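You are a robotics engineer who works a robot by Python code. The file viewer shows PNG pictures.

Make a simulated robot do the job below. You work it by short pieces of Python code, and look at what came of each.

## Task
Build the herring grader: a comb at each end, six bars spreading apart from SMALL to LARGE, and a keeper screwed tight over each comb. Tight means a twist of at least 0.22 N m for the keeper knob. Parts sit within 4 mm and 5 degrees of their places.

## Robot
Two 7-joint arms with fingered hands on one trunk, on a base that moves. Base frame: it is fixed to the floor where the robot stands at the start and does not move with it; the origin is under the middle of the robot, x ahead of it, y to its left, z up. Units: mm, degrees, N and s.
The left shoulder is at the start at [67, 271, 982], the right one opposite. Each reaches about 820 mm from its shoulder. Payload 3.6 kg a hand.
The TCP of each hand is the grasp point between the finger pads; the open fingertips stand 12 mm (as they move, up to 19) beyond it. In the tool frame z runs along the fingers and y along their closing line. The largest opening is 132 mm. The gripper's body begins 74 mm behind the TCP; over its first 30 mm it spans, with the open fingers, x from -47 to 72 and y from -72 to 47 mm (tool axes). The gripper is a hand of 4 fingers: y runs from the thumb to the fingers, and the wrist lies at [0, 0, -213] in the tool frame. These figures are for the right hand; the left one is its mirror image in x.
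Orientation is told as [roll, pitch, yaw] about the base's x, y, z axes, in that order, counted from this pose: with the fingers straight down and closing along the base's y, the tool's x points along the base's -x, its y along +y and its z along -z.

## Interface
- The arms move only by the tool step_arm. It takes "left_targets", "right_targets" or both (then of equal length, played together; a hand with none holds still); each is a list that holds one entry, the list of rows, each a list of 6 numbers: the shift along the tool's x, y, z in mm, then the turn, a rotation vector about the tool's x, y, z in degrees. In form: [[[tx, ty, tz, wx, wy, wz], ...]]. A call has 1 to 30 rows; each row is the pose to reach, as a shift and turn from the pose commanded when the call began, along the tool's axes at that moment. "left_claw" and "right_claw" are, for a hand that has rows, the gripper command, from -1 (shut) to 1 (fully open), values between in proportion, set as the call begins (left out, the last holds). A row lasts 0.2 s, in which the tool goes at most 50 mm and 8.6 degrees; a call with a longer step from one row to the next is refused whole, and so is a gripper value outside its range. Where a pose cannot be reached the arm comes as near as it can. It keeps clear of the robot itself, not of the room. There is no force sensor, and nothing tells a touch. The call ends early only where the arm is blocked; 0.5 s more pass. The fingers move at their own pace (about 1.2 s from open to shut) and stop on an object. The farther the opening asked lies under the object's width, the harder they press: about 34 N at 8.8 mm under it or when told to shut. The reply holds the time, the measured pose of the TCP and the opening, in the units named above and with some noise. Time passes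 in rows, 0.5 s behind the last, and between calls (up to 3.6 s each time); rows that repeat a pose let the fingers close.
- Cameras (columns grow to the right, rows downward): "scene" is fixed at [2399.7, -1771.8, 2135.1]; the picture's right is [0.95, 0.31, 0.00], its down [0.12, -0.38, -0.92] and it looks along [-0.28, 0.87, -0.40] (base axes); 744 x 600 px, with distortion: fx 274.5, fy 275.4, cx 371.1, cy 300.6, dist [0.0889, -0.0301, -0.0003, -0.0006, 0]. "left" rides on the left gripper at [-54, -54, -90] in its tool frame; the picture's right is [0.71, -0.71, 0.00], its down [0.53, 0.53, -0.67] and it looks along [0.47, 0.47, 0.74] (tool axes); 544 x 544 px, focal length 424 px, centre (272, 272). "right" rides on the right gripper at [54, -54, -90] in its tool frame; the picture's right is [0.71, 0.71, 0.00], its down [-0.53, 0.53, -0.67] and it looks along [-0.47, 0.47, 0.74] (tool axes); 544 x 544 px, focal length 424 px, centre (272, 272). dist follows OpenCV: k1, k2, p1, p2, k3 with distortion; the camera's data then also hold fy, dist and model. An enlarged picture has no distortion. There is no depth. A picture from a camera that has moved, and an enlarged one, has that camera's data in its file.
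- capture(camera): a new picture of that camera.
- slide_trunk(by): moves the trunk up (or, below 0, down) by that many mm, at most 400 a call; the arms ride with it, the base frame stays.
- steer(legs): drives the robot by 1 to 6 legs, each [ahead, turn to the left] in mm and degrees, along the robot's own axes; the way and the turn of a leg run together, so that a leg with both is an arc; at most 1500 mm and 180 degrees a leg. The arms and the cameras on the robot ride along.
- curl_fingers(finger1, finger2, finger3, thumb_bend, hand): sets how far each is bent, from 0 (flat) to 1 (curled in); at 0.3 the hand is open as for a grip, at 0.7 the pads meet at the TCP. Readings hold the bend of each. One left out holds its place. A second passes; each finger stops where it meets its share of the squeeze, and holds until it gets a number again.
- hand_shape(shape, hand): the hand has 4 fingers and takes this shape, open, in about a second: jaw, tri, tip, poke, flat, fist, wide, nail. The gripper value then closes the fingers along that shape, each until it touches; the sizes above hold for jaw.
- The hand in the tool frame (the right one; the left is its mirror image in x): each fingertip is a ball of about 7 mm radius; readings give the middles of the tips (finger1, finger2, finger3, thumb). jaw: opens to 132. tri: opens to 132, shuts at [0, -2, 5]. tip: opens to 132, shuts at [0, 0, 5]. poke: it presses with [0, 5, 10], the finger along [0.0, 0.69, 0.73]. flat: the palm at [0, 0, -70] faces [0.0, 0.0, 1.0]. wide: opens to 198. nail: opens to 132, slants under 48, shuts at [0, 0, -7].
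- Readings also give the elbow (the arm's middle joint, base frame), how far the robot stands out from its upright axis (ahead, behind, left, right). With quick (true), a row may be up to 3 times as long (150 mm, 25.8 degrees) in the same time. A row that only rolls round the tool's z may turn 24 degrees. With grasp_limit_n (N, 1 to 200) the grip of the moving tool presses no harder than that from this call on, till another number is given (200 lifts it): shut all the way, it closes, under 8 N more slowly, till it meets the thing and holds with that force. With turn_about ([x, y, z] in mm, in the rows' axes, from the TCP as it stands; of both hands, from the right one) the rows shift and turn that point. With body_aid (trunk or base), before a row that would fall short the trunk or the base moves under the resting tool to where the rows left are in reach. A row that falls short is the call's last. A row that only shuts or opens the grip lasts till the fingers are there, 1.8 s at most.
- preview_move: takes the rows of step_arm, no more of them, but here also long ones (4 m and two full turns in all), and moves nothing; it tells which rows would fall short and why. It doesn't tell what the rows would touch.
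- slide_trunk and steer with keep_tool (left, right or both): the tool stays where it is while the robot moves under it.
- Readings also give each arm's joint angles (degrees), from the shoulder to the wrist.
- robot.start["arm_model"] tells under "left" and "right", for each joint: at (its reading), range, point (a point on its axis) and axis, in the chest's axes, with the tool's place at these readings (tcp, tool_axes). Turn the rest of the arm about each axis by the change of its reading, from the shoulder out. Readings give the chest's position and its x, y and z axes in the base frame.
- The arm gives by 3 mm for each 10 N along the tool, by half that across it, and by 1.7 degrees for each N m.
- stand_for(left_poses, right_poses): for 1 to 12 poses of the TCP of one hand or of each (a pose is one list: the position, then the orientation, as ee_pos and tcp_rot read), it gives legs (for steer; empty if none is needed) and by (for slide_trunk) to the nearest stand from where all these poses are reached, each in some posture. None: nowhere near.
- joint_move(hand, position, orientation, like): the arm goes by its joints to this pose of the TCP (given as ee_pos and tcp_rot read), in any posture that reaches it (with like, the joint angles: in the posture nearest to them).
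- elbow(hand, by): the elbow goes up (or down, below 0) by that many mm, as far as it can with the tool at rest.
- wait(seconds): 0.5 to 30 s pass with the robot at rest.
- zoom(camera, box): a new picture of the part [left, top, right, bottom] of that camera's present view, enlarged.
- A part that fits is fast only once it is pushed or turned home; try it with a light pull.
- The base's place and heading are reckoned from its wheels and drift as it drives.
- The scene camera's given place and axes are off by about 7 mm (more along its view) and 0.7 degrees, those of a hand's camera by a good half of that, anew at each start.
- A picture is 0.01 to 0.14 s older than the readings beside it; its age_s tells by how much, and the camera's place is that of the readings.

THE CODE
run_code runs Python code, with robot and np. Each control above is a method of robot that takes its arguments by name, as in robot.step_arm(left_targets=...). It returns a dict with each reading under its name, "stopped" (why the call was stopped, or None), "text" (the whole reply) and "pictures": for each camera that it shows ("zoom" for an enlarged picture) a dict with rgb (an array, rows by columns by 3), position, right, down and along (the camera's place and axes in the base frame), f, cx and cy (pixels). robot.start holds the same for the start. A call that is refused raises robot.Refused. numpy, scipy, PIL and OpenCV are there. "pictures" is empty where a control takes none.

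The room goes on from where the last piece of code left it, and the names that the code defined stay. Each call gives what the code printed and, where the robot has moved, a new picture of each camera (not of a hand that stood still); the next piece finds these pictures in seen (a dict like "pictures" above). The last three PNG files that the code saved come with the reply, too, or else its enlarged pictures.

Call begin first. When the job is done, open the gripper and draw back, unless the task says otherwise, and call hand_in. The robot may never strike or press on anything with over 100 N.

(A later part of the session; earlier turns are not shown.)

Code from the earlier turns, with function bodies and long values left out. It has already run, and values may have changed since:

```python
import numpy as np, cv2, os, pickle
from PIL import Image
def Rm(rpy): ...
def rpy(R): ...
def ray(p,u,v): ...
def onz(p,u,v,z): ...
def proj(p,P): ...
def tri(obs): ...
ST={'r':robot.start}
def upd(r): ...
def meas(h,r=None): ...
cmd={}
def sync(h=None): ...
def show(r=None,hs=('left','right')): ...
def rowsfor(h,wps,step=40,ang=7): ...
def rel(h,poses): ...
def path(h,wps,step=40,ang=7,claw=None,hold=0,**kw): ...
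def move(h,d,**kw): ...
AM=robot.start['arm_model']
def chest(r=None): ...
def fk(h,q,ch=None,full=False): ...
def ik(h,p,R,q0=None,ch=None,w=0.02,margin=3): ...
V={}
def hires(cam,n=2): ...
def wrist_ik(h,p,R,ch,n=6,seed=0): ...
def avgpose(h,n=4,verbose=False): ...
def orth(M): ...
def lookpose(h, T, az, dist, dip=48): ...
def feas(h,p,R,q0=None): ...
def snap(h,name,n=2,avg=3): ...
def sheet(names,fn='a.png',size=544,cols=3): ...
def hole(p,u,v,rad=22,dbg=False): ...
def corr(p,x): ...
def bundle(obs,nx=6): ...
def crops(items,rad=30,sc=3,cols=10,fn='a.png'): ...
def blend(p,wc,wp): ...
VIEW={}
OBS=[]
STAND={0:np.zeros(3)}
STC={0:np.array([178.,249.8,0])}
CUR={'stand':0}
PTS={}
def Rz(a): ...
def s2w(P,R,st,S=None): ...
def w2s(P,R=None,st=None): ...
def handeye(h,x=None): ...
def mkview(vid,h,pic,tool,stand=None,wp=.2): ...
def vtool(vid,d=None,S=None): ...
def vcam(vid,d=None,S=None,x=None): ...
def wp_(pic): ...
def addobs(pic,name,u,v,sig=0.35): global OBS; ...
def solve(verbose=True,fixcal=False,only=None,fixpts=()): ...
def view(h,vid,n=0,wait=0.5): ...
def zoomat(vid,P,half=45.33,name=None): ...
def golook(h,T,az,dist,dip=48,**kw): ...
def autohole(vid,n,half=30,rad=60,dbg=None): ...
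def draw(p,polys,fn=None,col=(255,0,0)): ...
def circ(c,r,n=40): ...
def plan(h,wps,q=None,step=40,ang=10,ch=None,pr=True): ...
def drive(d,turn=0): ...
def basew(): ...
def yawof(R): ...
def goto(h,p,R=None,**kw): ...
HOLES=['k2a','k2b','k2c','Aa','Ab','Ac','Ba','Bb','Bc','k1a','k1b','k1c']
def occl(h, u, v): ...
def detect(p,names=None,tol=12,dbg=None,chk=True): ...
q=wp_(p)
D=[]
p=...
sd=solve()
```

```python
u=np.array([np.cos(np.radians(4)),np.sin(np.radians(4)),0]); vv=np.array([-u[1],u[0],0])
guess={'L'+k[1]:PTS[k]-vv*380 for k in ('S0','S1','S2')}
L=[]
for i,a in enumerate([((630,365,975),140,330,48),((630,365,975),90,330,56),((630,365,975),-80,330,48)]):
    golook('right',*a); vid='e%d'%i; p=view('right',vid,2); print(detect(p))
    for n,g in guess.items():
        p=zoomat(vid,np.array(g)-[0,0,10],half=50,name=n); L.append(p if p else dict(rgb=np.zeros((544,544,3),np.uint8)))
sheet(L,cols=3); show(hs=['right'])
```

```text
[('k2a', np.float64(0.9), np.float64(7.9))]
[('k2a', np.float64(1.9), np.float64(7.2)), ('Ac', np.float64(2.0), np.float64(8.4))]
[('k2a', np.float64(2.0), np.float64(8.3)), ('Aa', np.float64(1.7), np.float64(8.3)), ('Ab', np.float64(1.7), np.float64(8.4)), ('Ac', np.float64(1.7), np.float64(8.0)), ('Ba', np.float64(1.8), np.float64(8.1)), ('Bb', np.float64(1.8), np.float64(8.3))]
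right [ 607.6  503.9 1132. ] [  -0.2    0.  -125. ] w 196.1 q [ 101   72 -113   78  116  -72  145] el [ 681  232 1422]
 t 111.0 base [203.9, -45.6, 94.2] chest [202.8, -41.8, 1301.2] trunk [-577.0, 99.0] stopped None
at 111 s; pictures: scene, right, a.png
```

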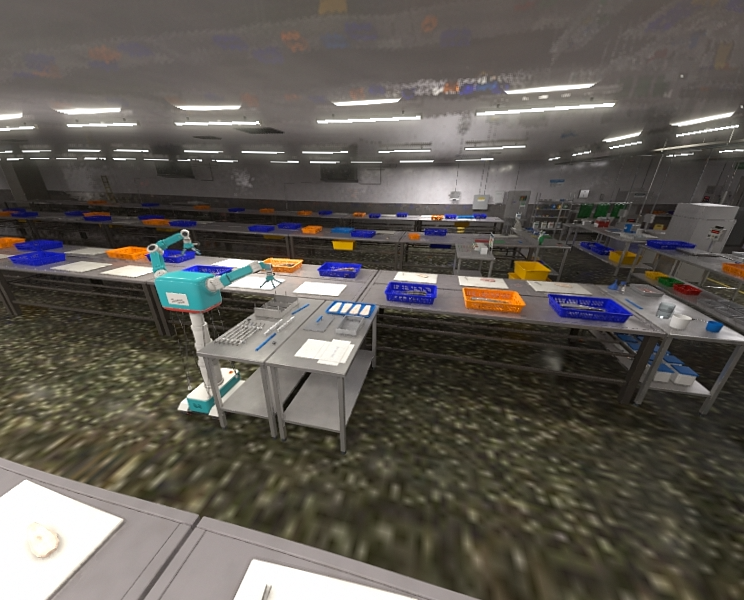

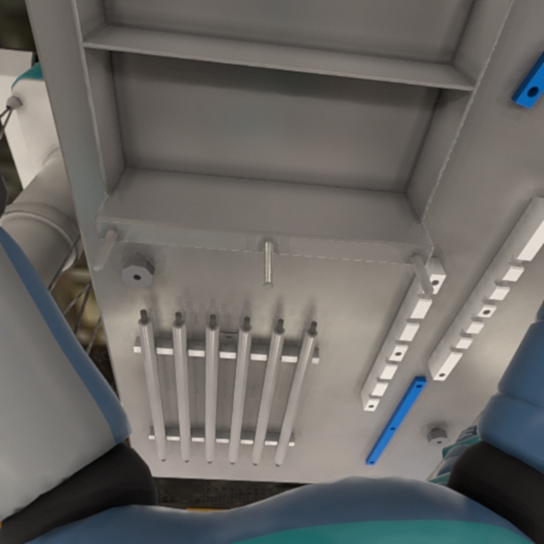

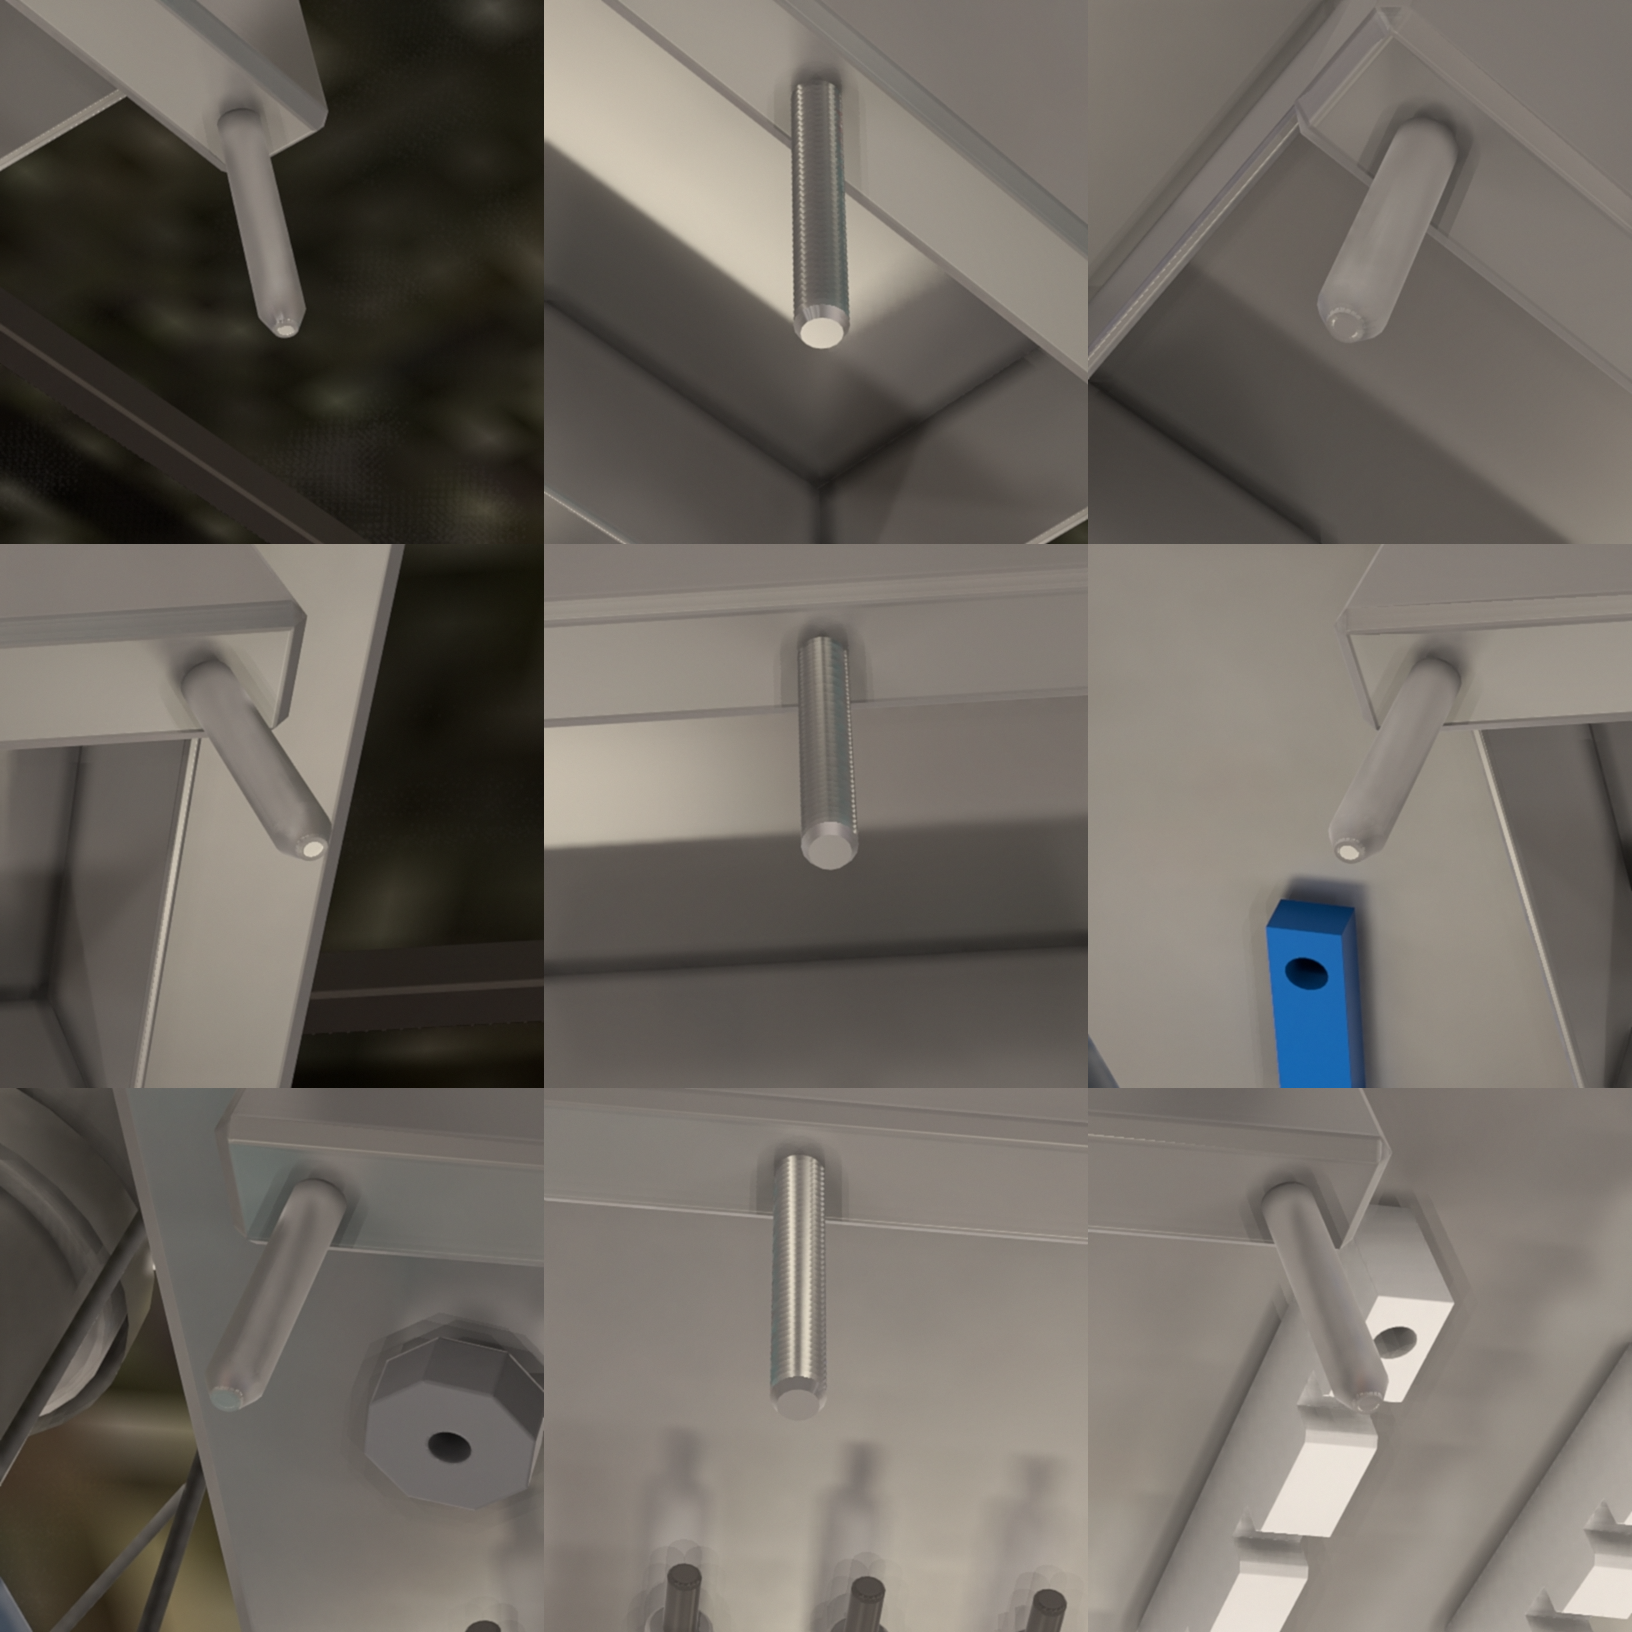

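```python
mk={'e0':[(286,330),(278,333),(257,326)],'e1':[(313,305),(286,308),(261,309)],'e2':[(226,312),(253,317),(281,315)]}
for vid,l in mk.items():
    for n,uv in zip(['L0','L1','L2'],l): addobs(V[vid+':'+n],n,*uv,sig=.35)
sd=solve(); print({n:(PTS[n],sd[n]) for n in ['L0','L1','L2','S0','S1','S2']})
def ang(d): return np.degrees(np.arctan2(d[1],d[0]))
for a,b in [('L0','L2'),('S0','S2'),('L1','S1'),('Aa','Ac'),('Ba','Bc'),('k2a','k2c')]: print(a,b,np.linalg.norm(PTS[a]-PTS[b]).round(1),ang(PTS[b]-PTS[a]).round(2))
def rect(p,O,ex,ey,w,h,sc=5,grid=10):
    q=wp_(p); O=np.array(O,float); ex=np.array(ex,float); ey=np.array(ey,float)
    W,Hh=int(w*sc),int(h*sc)
    X,Y=np.meshgrid((np.arange(W)+.5)/sc-w/2,(np.arange(Hh)+.5)/sc-h/2)
    P=O+X[...,None]*ex-Y[...,None]*ey; uv=proj(q,P.reshape(-1,3)).reshape(Hh,W,2)-.5
    im=cv2.remap(p['rgb'],uv[...,0].astype(np.float32),uv[...,1].astype(np.float32),cv2.INTER_CUBIC)
    if grid:
        for x in np.arange(-(w//2//grid)*grid,w/2+1e-6,grid):
            X0=int(round((x+w/2)*sc)); cv2.line(im,(X0,0),(X0,8),(255,255,0)); cv2.line(im,(X0,Hh-8),(X0,Hh),(255,255,0))
            if x%(2*grid)==0: cv2.putText(im,str(int(x)),(X0-10,20),0,.4,(255,255,0))
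        for y in np.arange(-(h//2//grid)*grid,h/2+1e-6,grid):
            Y0=int(round((h/2-y)*sc)); cv2.line(im,(0,Y0),(8,Y0),(255,255,0)); cv2.line(im,(W-8,Y0),(W,Y0),(255,255,0)); cv2.putText(im,str(int(y)),(10,Y0+4),0,.4,(255,255,0))
    return im
def unit(d): d=np.array(d,float); return d/np.linalg.norm(d)
ims=[]
for c in 'AB':
    e=unit(PTS[c+'c']-PTS[c+'a']); n=np.array([-e[1],e[0],0])
    ims.append(rect(V['d4'],PTS[c+'b'],e,n,300,44))
    ims.append(rect(V['d0' if c=='B' else 'd3'],PTS[c+'b']+n*9-[0,0,15],e,[0,0,1],300,50))
Image.fromarray(np.vstack(ims)).save('a.png')
```

```text
obs rms/sig 0.27 pose rms [0.31, 0.3, 0.34, 0.04, 0.04, 0.03]
right [-4.15, 0.44, -1.78, 0.32, 0.37, 0.06] sd [0.35, 0.61, 0.97, 0.04, 0.06, 0.08]
stand 1 [-1.11, 2.23, -0.02] sd [0.86, 0.97, 0.07]
{'L0': (array([499.4, 354.9, 986.2]), array([0.7, 0.8, 1.1])), 'L1': (array([627. , 364. , 992.4]), array([0.5, 0.6, 1. ])), 'L2': (array([754.8, 373.3, 986.2]), array([0.5, 0.5, 1. ])), 'S0': (array([474.1, 733.9, 986.3]), array([0.6, 0.8, 1.4])), 'S1': (array([601.2, 743.1, 992.1]), array([0.4, 0.6, 1.2])), 'S2': (array([728.3, 752.3, 985.9]), array([0.6, 0.7, 1.2]))}
L0 L2 256.1 4.13
S0 S2 254.9 4.13
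L1 S1 380.0 93.9
Aa Ac 256.1 93.13
Ba Bc 256.1 91.54
k2a k2c 256.2 81.26
at 111 s; pictures: a.png
```

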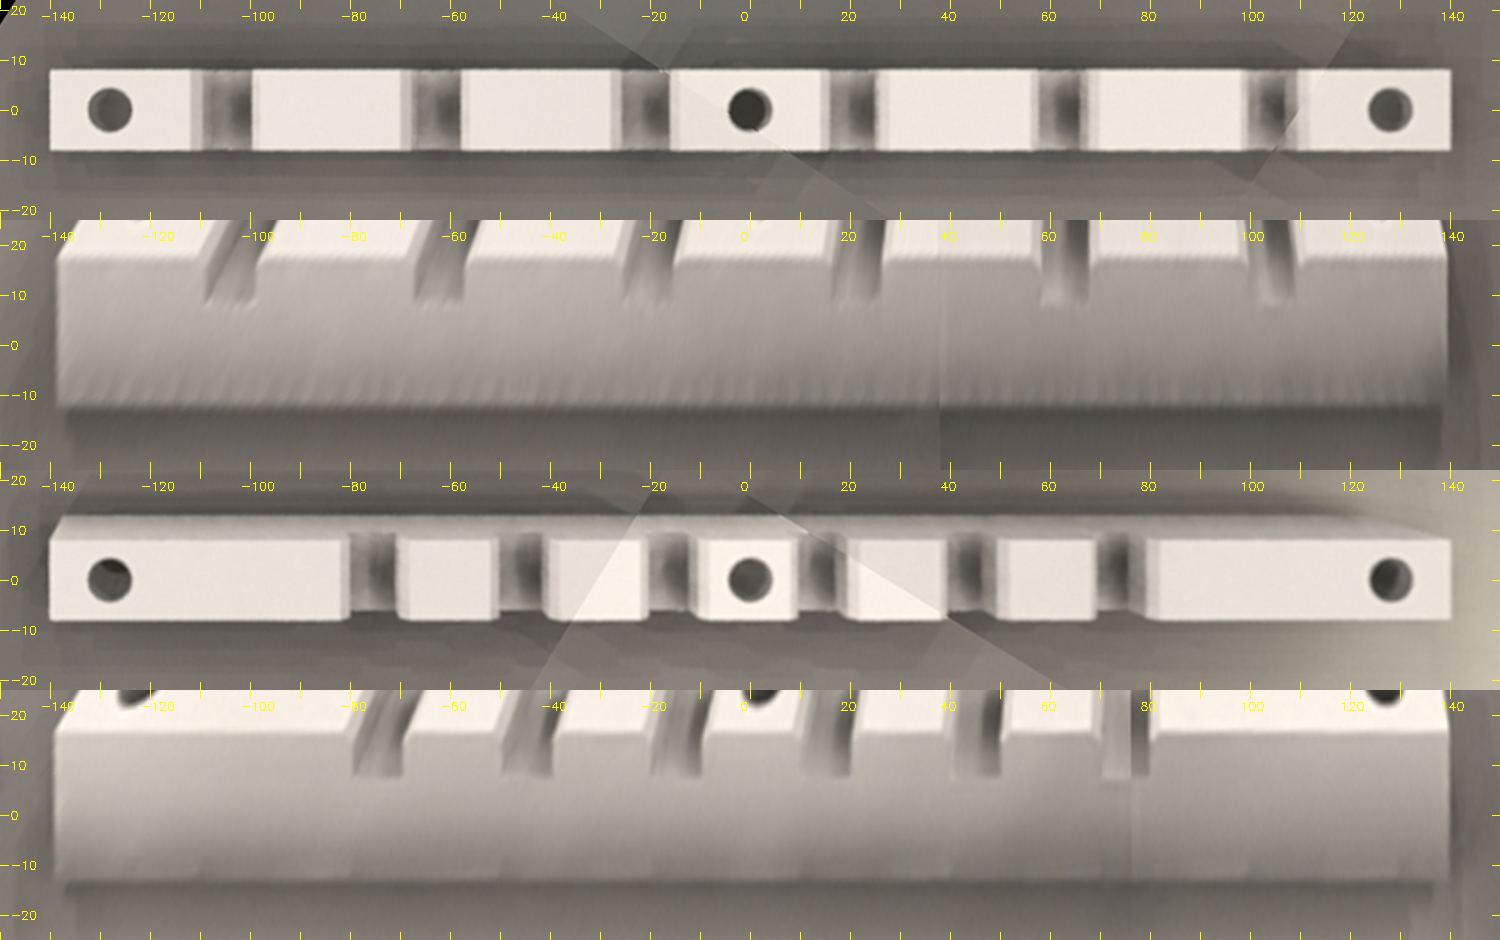

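```python
def gw(h,P,yaw,**kw):   # go to a world point, hand vertical
    R=Rm([0,0,yaw]) if np.isscalar(yaw) else yaw
    p,R=w2s(P,R); return goto(h,p,R,**kw)
def cw(w): return float(np.clip(w/66-1,-1,1))
def grip(h,w,n=1,**kw):
    r=upd(robot.step_arm(**{h+'_targets':[[[0,0,0,0,0,0]]*n],h+'_claw':cw(w)},**kw))
    print('w',r[h+'_gripper_width'],'tips',r[h+'_fingertips'],'bend',r[h+'_bend']); return r
def toolw(h='right'): return s2w(*meas(h),CUR['stand'])
yawA=ang(PTS['Ac']-PTS['Aa'])-45
gw('right',[760,330,1130],-40)
gw('right',[*PTS['Ab'][:2],1040],yawA)
upd(robot.hand_shape(shape='jaw',hand='right'))
for w in (90,60,40,28,16,50): grip('right',w,2)
show(hs=['right']); print(cmd['right'][0])
```

```text
w 87.9 tips [[51.1, -0.1, 4.8], [-0.3, 51.5, 5.0], [-51.5, -0.8, 4.9], [0.2, -51.0, 5.4]] bend [0.43, 0.43, 0.43, 0.44]
w 60.3 tips [[38.1, 0.2, 5.8], [-0.3, 36.8, 4.8], [-37.2, -0.6, 4.9], [-0.7, -36.4, 5.3]] bend [0.52, 0.52, 0.52, 0.52]
w 40.2 tips [[25.1, -0.2, 5.5], [-0.5, 25.5, 4.4], [-25.7, -0.3, 4.9], [0.5, -26.3, 5.0]] bend [0.59, 0.59, 0.59, 0.58]
w 27.7 tips [[20.0, 0.0, 4.7], [-0.3, 20.0, 4.9], [-20.0, 0.5, 4.9], [-0.1, -21.2, 4.8]] bend [0.62, 0.62, 0.62, 0.62]
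w 15.9 tips [[14.0, -0.6, 5.4], [-0.6, 14.4, 5.4], [-14.0, 0.0, 5.3], [0.2, -14.9, 4.5]] bend [0.66, 0.66, 0.66, 0.65]
w 50.2 tips [[32.0, 0.1, 5.6], [0.6, 31.7, 5.2], [-32.0, 0.4, 4.8], [0.4, -33.0, 5.5]] bend [0.55, 0.55, 0.55, 0.55]
right [ 834.5  167.  1038.2] [ 0.2 -0.1 48.1] w 50.2 q [  89  134 -124  109   98  -60  -58] el [ 764  -77 1394]
 t 125.2 base [203.9, -45.6, 94.2] chest [203.4, -42.2, 1301.3] trunk [-577.0, 99.0] stopped None
[ 834.3  167.6 1040. ]
at 125 s; pictures: scene, right
```

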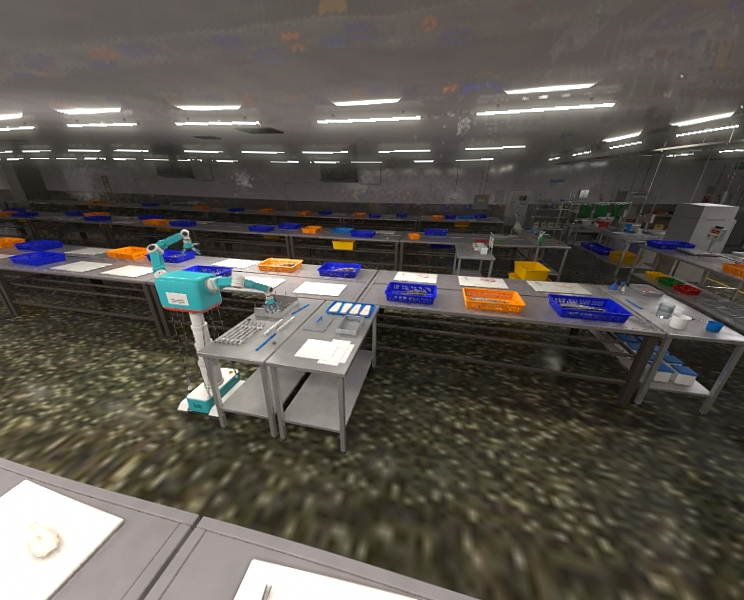

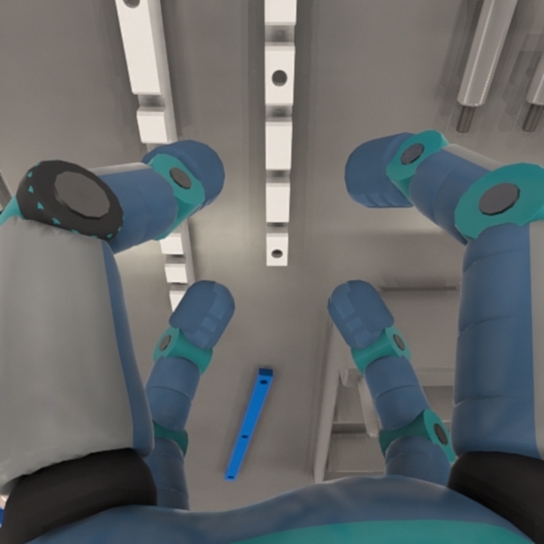

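```python
gw('right',[*PTS['Ab'][:2],910],yawA,step=25)
p=view('right','f0',2); print(detect(p,['Ab','Ac'],chk=False)); show(hs=['right']); print(toolw()[0],PTS['Ab'])
P,R=vtool('f0'); tips=[P+R@np.array(t) for t in ST['r']['right_fingertips']]
q=wp_(p); im=p['rgb'].copy()
for t in tips:
    uv=proj(q,t); cv2.circle(im,tuple(np.round(uv).astype(int).tolist()),int(7*q['f']/((t-q['position'])@q['along'])),(255,0,0),1,cv2.LINE_AA)
Image.fromarray(im).save('a.png')
```

```text
[]
right [834.3 165.8 909.5] [ 0.2 -0.1 48.1] w 50.5 q [  65  109 -131  100  110  -24  -60] el [ 781   45 1380]
 t 127.6 base [203.9, -45.6, 94.2] chest [202.7, -42.1, 1299.8] trunk [-577.0, 99.0] stopped None
[833.3 167.8 909.5] [833.2 169.7 880. ]
at 128 s; pictures: scene, right, a.png
```

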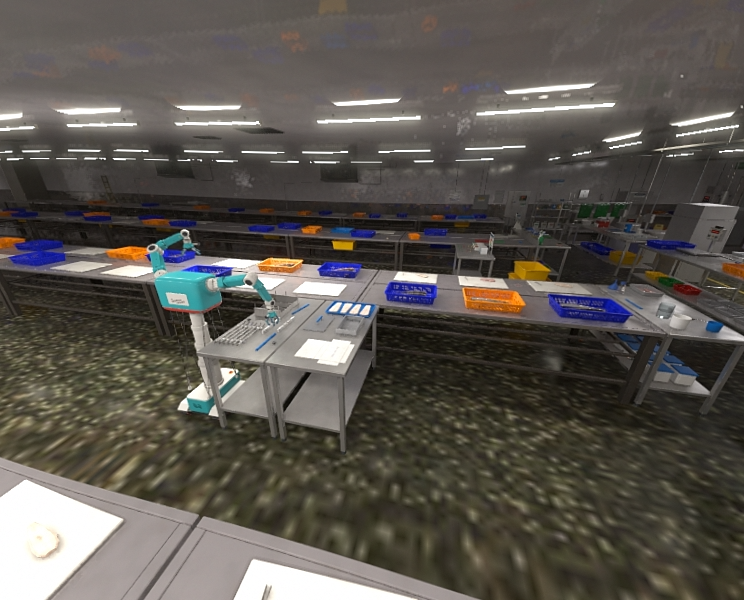

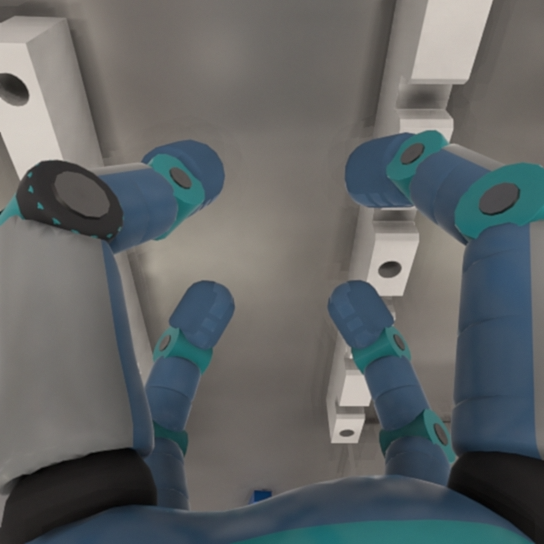

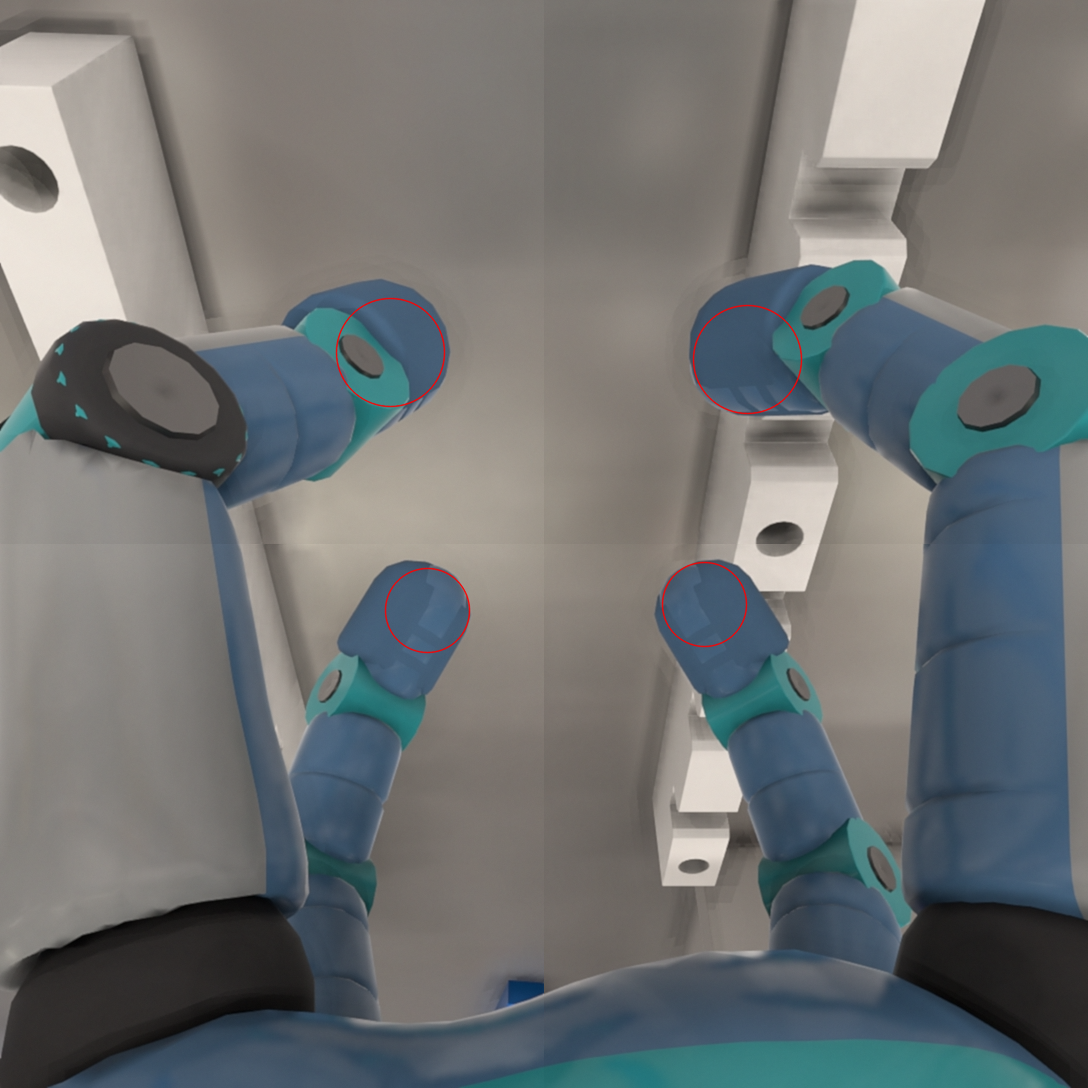

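```python
p=V['f0']; q=wp_(p)
pix={'Ab':(780,538),'Ac':(693,866),'Ba':(22,178)}
for n,uv in pix.items(): print(n,proj(q,PTS[n]),uv,onz(q,*uv,880),PTS[n])
print(ST['r']['text']); print({k:v for k,v in seen['right'].items() if k!='rgb'})
r=robot.zoom(camera="scene", box=[140,225,340,425])
```

```text
Ab [563.8 416.1] (780, 538) [790.  194.9 880. ] [833.2 169.7 880. ]
Ac [554.9 817.3] (693, 866) [784.4 322.  880. ] [826.3 297.5 879.8]
Ba [ 24.4 181.8] (22, 178) [910.5 135.  880. ] [910.3 135.5 880. ]
time: 127.6
left_ee_pos: [-128.2, 332.9, 1433.1]
left_tcp_rot: [-0.1, 0.0, 94.2]
left_gripper_width: 195.3
left_shape: wide
left_bend: [0.0, 0.0, 0.0, 0.02]
left_fingertips: [[-104.0, 0.2, -18.3], [1.0, 104.5, -17.7], [103.6, 0.1, -18.0], [-0.1, -105.0, -18.3]]
left_joint angles: [123.3, 72.0, -81.3, 85.0, -55.9, 114.8, -44.3]
left_elbow: [-280.5, 122.6, 1510.2]
right_ee_pos: [834.3, 165.8, 909.5]
right_tcp_rot: [0.2, -0.1, 48.1]
right_gripper_width: 50.5
right_shape: jaw
right_bend: [0.55, 0.55, 0.55, 0.55]
right_fingertips: [[32.0, 0.1, 5.6], [0.6, 31.7, 5.2], [-32.0, 0.4, 4.8], [0.4, -33.0, 5.5]]
right_joint angles: [64.9, 108.7, -131.0, 100.5, 110.5, -24.2, -59.6]
right_elbow: [781.1, 44.7, 1379.9]
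trunk travel left (down, up): [-577.0, 99.0]
robot x, y, heading: [203.9, -45.6, 94.2]
stands out: [514.0, 255.0, 538.0, 696.0]
chest position: [202.7, -42.1, 1299.8]
chest axes: [[-0.076, 0.9971, -0.0029], [-0.9971, -0.076, 0.0001], [-0.0002, 0.0029, 1.0]]
{'position': array([ 839.9,   88.9, 1000.6]), 'right': array([-1. , -0.1,  0. ]), 'down': array([-0. ,  0.7,  0.7]), 'along': array([-0. ,  0.7, -0.7]), 'f': 424.5, 'cx': 272.0, 'cy': 272.0, 'age_s': 0.017}
at 128 s; pictures: 245_zoom.png
```

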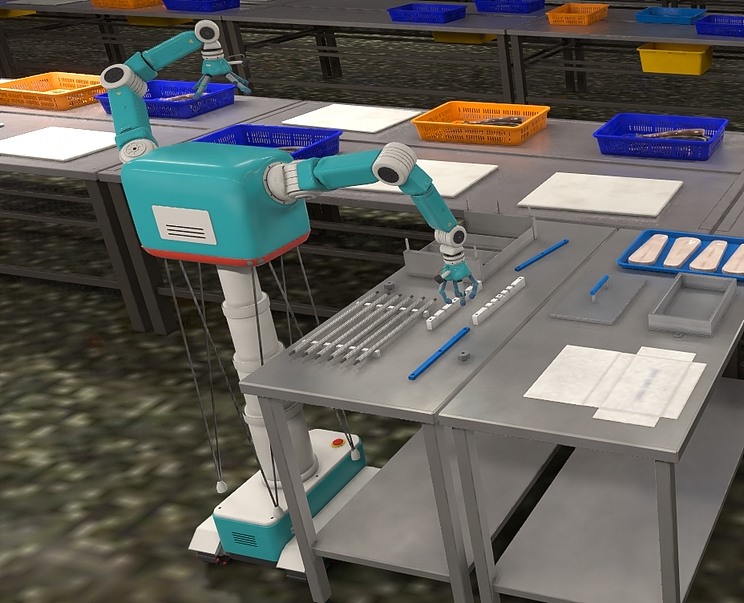

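```python
gw('right',[*PTS['Ab'][:2],950],yawA,step=15)
r=upd(robot.elbow(hand='right',by=-90)); show(hs=['right'])
for n in ('Aa','Ab','Ac'): HOLES.remove(n)
PTS['A2b']=np.array([790,195,880.]); PTS['A2c']=np.array([784.4,322,880.]); PTS['A2a']=2*PTS['A2b']-PTS['A2c']
gw('right',[793,150,975],yawA,step=25)
p=view('right','f1',2); print(detect(p,['A2a','A2b','A2c','Ba','k2a'],chk=False)); show(hs=['right'])
gw('right',[*PTS['A2b'][:2],925],yawA,step=15)
p=view('right','f2',2); print(detect(p,['A2a','A2b','A2c','Ba','k2a'],chk=False)); show(hs=['right'])
for vid in ('f1','f2'):
    for o in OBS:
        if o[0]==vid:
            P,Rc=vcam(vid); d=Rc@[o[2],o[3],1]; print(vid,o[1],P+d*(PTS[o[1]][2]-P[2])/d[2],PTS[o[1]])
sheet(['f1','f2'],cols=2)
```

```text
right [834.  165.4 949.3] [ 0.2 -0.1 48.1] w 50.5 q [  70  117 -128  105  105  -34  -58] el [ 777    5 1400]
 t 129.6 base [203.9, -45.6, 94.2] chest [203.1, -42.3, 1296.9] trunk [-577.0, 99.0] stopped None
[('A2b', np.float64(1.2), np.float64(8.4)), ('A2c', np.float64(1.6), np.float64(8.6))]
right [794.  148.4 973.7] [ 0.2 -0.1 48.1] w 50.5 q [  65  125 -120  117   94  -37  -47] el [ 767  -31 1415]
 t 131.2 base [203.9, -45.6, 94.2] chest [203.1, -42.2, 1297.2] trunk [-575.0, 101.0] stopped None
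[('A2b', np.float64(0.9), np.float64(8.6)), ('A2c', np.float64(1.0), np.float64(8.8))]
right [792.5 191.2 923.1] [ 0.2 -0.1 48.1] w 50.5 q [  63  110 -122  108   95  -30  -41] el [ 782   40 1383]
 t 133.0 base [203.9, -45.6, 94.2] chest [203.0, -42.1, 1297.2] trunk [-575.0, 101.0] stopped None
f1 A2b [789.3 196.1 880. ] [790. 195. 880.]
f1 A2c [783.2 324.  880. ] [784.4 322.  880. ]
f2 A2b [789.4 194.3 880. ] [790. 195. 880.]
f2 A2c [783.5 322.  880. ] [784.4 322.  880. ]
at 133 s; pictures: scene, right, a.png
```

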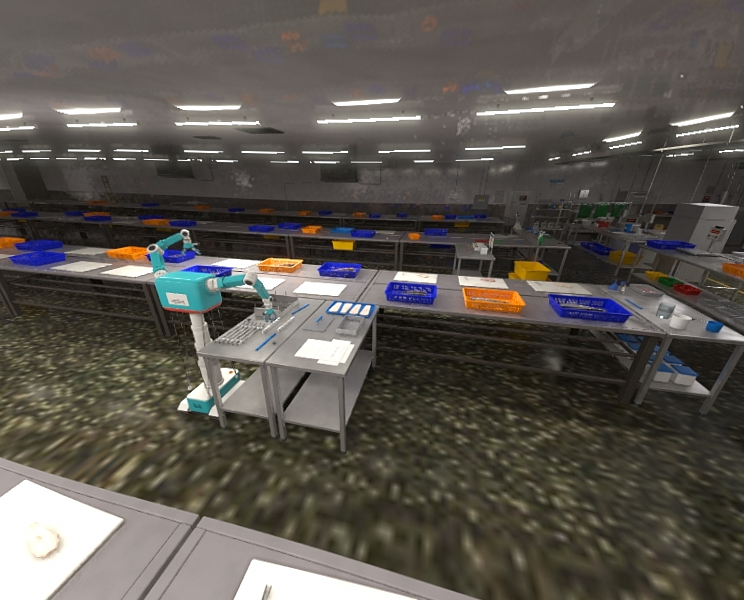

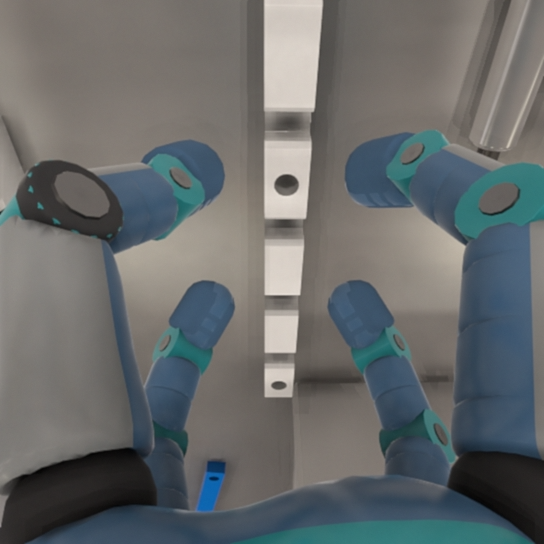

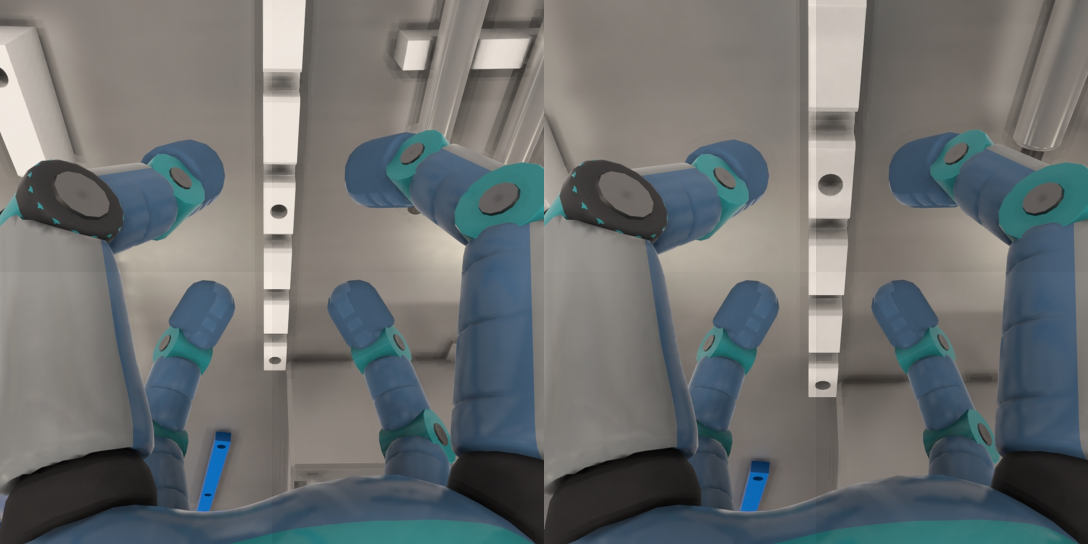

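```python
r=upd(robot.elbow(hand='right',by=-70)); print(r['text'][-300:], r['stopped']); show(hs=['right'])
def gs(h,P,yaw,n=1,**kw):   # precise go: step from the measured pose
    ok=True
    for i in range(n):
        sync(h); ok=gw(h,P,yaw,**kw) and ok
    return ok
def backproj(vid,n,z):
    o=[o for o in OBS if o[0]==vid and o[1]==n][0]; P,Rc=vcam(vid); d=Rc@[o[2],o[3],1]; return P+d*(z-P[2])/d[2]
yawA=92.7-45; PA=np.array([789.4,194.8,880])
gs('right',[*PA[:2],895],yawA,step=10); print(toolw()[0]); show(hs=['right'])
```

```text
ach, approached as far as the arm can: row 1
trunk travel left (down, up): [-565.0, 110.0]
robot x, y, heading: [203.9, -45.6, 94.2]
stands out: [514.0, 254.0, 533.0, 661.0]
chest position: [202.4, -42.7, 1287.0]
chest axes: [[-0.076, 0.9971, -0.0035], [-0.9971, -0.076, 0.0], [-0.0002, 0.0035, 1.0]] None
right [792.5 191.  923.3] [ 0.2 -0.1 48.1] w 50.5 q [  92  112 -148  108   94  -33  -42] el [ 781   30 1377]
 t 136.8 base [203.9, -45.6, 94.2] chest [202.4, -42.7, 1287.0] trunk [-565.0, 110.0] stopped None
[786.5 195.9 896.6]
right [787.5 193.8 896.6] [ 0.2 -0.1 47.6] w 50.5 q [  84  104 -148  106   96  -24  -39] el [ 779   70 1371]
 t 137.8 base [203.9, -45.6, 94.2] chest [202.4, -42.5, 1287.0] trunk [-565.0, 110.0] stopped None
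at 138 s; pictures: scene, right
```

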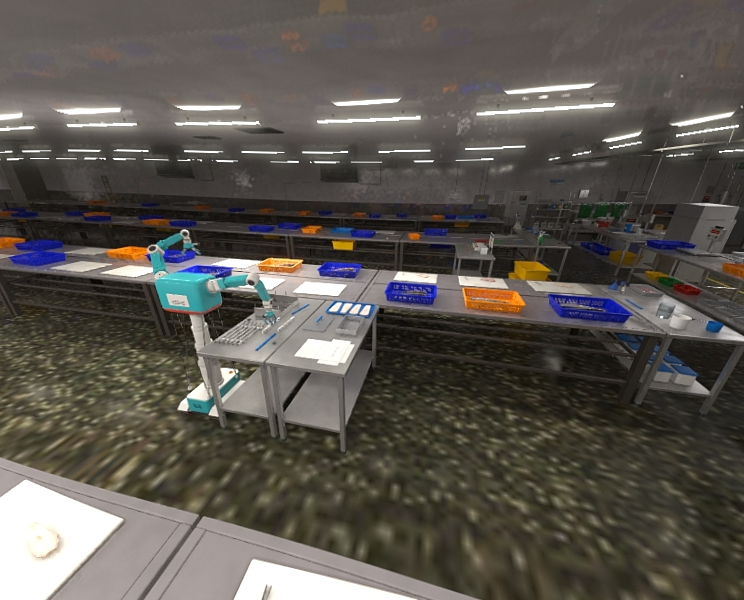

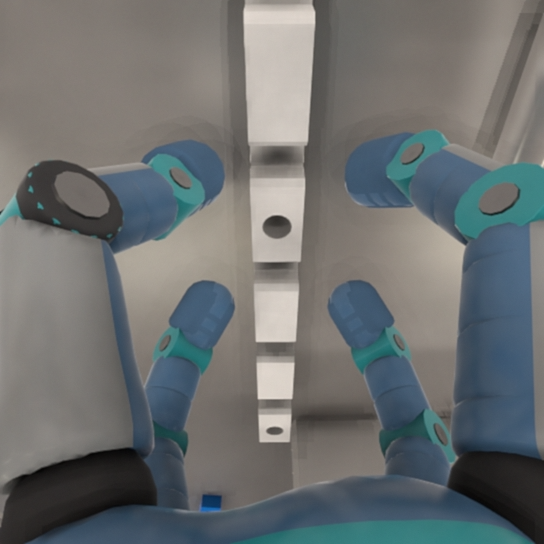

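```python
gs('right',[*PA[:2],1060],yawA,step=25)
gs('right',[800,260,1130],yawA)
r=upd(robot.slide_trunk(by=-40)); sync(); show(hs=['right'])
p,R=meas('right')
for seed in ([20,90,-40,100,80,-70,-30],[35,100,-60,100,90,-70,-30]):
    q,e=ik('right',p,R,seed,w=.05); print(q,e,fk('right',q,full=True)[2][3])
    plan('right',[(np.array([790,195,870.]),R),(np.array([790,195,1050.]),R),(np.array([630,365,1050.]),Rm([0,0,-41])),(np.array([630,365,960.]),Rm([0,0,-41]))],q=q)
    plan('right',[(np.array([790,195,870.]),R)],q=q)
```

```text
right [ 801.1  258.5 1090.1] [ 0.1 -0.2 47.7] w 50.5 q [ 53 125 -74 107 114 -69 -51] el [ 759  -14 1395]
 t 142.5 base [203.9, -45.6, 94.2] chest [202.2, -42.7, 1248.4] trunk [-525.0, 150.0] stopped None
[ 33.7 127.1 -59.8 105.9 119.7 -63.9 -53.6] 0.08534237920529257 [ 748.1   -3.7 1415.7]
  end q [36, 87, -49, 110, 85, -76, 77] worst err 0.0 min margin 12 elbow z 1247
  end q [20, 109, -77, 108, 96, -31, -39] worst err 0.0 min margin 21 elbow z 1328
[ 44.4 125.7 -67.4 106.2 116.1 -66.9 -51.8] 0.05337114751948911 [ 755.2  -10.2 1402.9]
  end q [43, 89, -59, 110, 87, -72, 78] worst err 0.0 min margin 13 elbow z 1264
  end q [29, 109, -87, 108, 96, -31, -39] worst err 0.0 min margin 22 elbow z 1329
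at 143 s; pictures: scene, right, left
```

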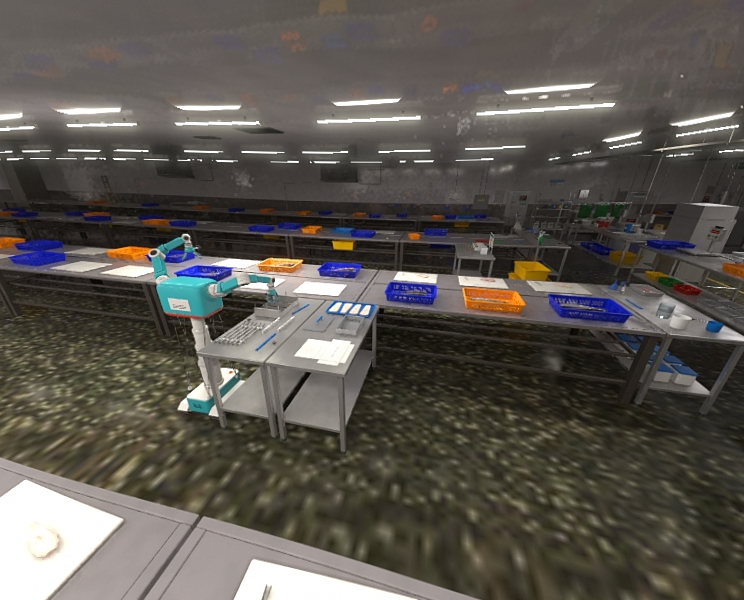

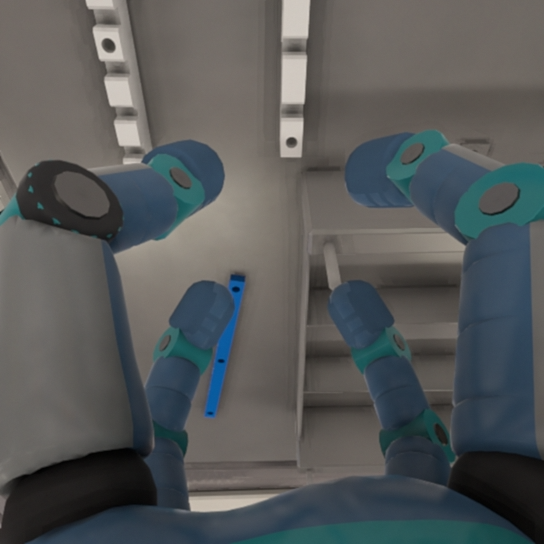

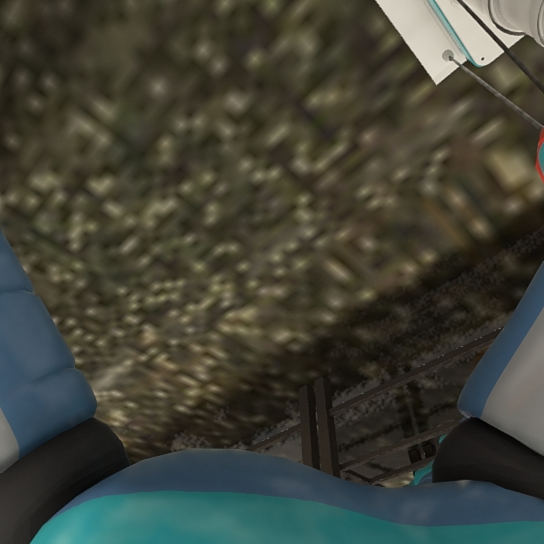

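```python
gs('right',[*PA[:2],1000],yawA); gs('right',[*PA[:2],905],yawA,step=20)
p=view('right','f3',2); g=detect(p,['A2b','A2c'],chk=False); print(g,toolw()[0]); show(hs=['right'])
if len(g)==2:
    b,c=backproj('f3','A2b',880),backproj('f3','A2c',880); print(b,c,ang(c-b))
    gs('right',[*b[:2],871],ang(c-b)-45,step=8); print(toolw()[0])
    gs('right',[*b[:2],871],ang(c-b)-45,step=8); print(toolw()[0]); show(hs=['right'])
```

```text
[('A2b', np.float64(1.2), np.float64(8.7)), ('A2c', np.float64(1.7), np.float64(8.7))] [790.7 191.7 904.6]
right [791.7 189.6 904.6] [-0.1  0.2 47.7] w 50.5 q [ 37 115 -92 112  99 -34 -43] el [ 778   25 1357]
 t 146.2 base [203.9, -45.6, 94.2] chest [202.1, -42.6, 1248.9] trunk [-525.0, 150.0] stopped None
[788.9 195.6 880. ] [782.9 323.4 880. ] 92.64645966488511
[787.7 196.8 869.9]
[788.9 194.2 872.1]
right [789.9 192.1 872.1] [ 0.2 -0.1 47.7] w 50.5 q [ 35 110 -93 109  96 -30 -40] el [ 780   41 1333]
 t 148.1 base [203.9, -45.6, 94.2] chest [202.2, -42.6, 1248.9] trunk [-525.0, 150.0] stopped None
at 148 s; pictures: scene, right, 272_zoom.png, 273_zoom.png, 274_zoom.png
```

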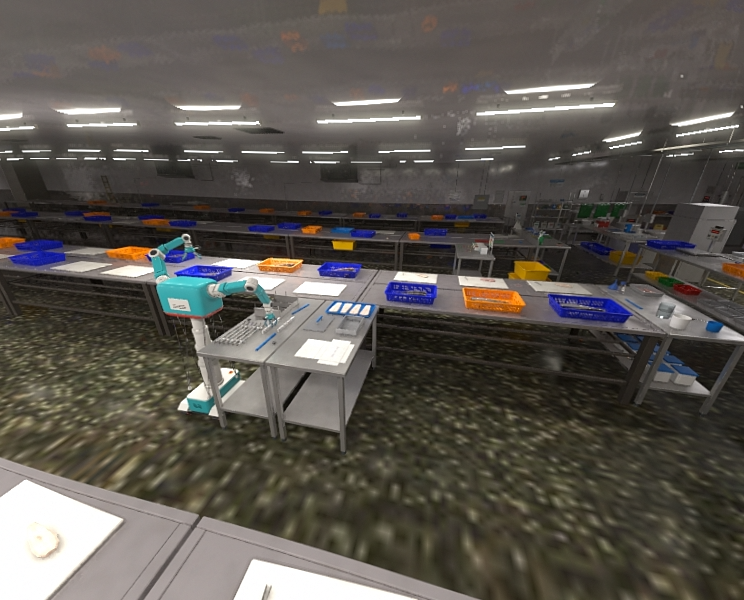

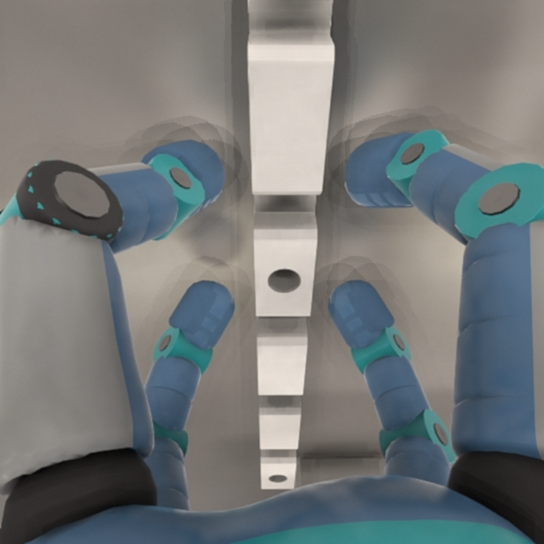

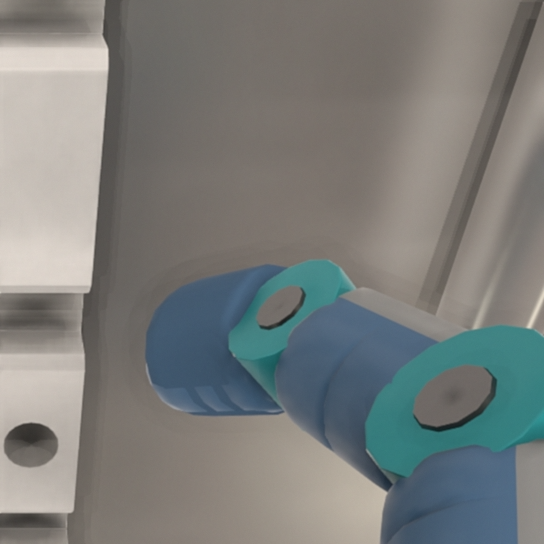

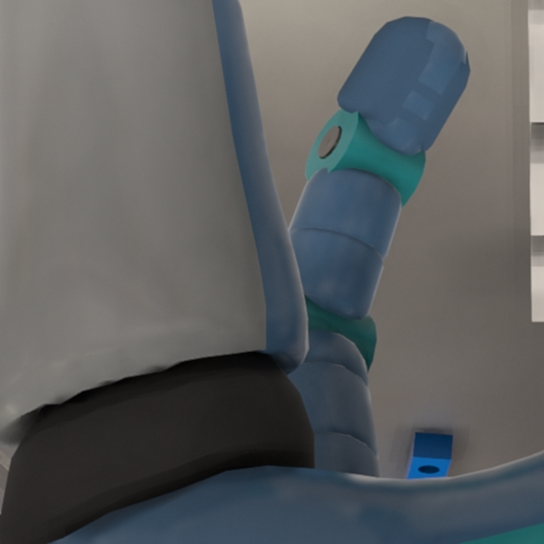

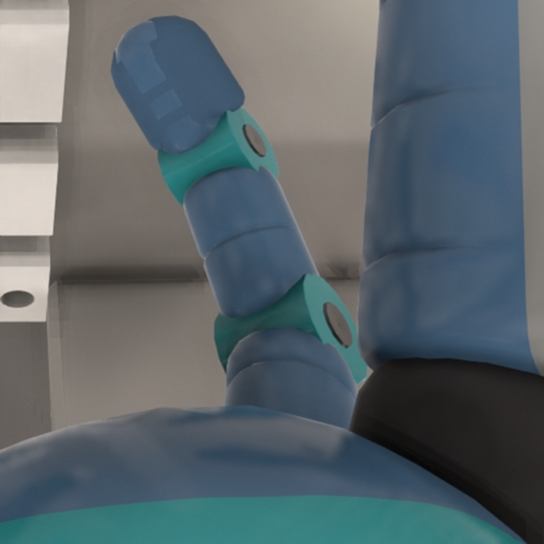

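```python
grip('right',36,2); grip('right',0,3,grasp_limit_n=30)
def inhand(vid,names,z,half=45.4):
    p=view('right',vid,0); out={}
    for n in names:
        q=zoomat(vid,PTS[n],name=n); g=detect(q,[n],chk=False,tol=8); 
        if g: 
            W=backproj(vid,n,z); P,R=vtool(vid); out[n]=R.T@(W-P); print(g,'world',W,'tool',out[n].round(2).tolist())
    return out
PTS['A2b'],PTS['A2c']=b,c
ih=inhand('f4',['A2b','A2c'],880); show(hs=['right'])
sheet(['f4','f4:A2b','f4:A2c'])
```

```text
w 36.1 tips [[23.9, 0.3, 5.9], [1.0, 23.2, 4.4], [-23.5, 0.6, 5.4], [0.2, -25.2, 5.3]] bend [0.59, 0.59, 0.59, 0.59]
w 24.3 tips [[16.5, -0.1, 3.3], [0.6, 17.2, 4.2], [-17.3, -0.4, 4.0], [0.4, -16.4, 4.6]] bend [0.65, 0.64, 0.65, 0.63]
[('A2b', np.float64(0.5), np.float64(8.8))] world [788.4 195.7 880. ] tool [-1.16, 1.66, -7.18]
[('A2c', np.float64(1.1), np.float64(8.7))] world [782.  324.3 880. ] tool [-91.93, 92.93, -6.36]
right [789.5 191.7 872.6] [ 0.3 -0.2 47.7] w 24.3 q [ 35 110 -93 109  96 -30 -40] el [ 780   41 1333]
 t 151.2 base [203.9, -45.6, 94.2] chest [202.2, -42.5, 1248.9] trunk [-525.0, 150.0] stopped None
at 151 s; pictures: scene, right, a.png
```

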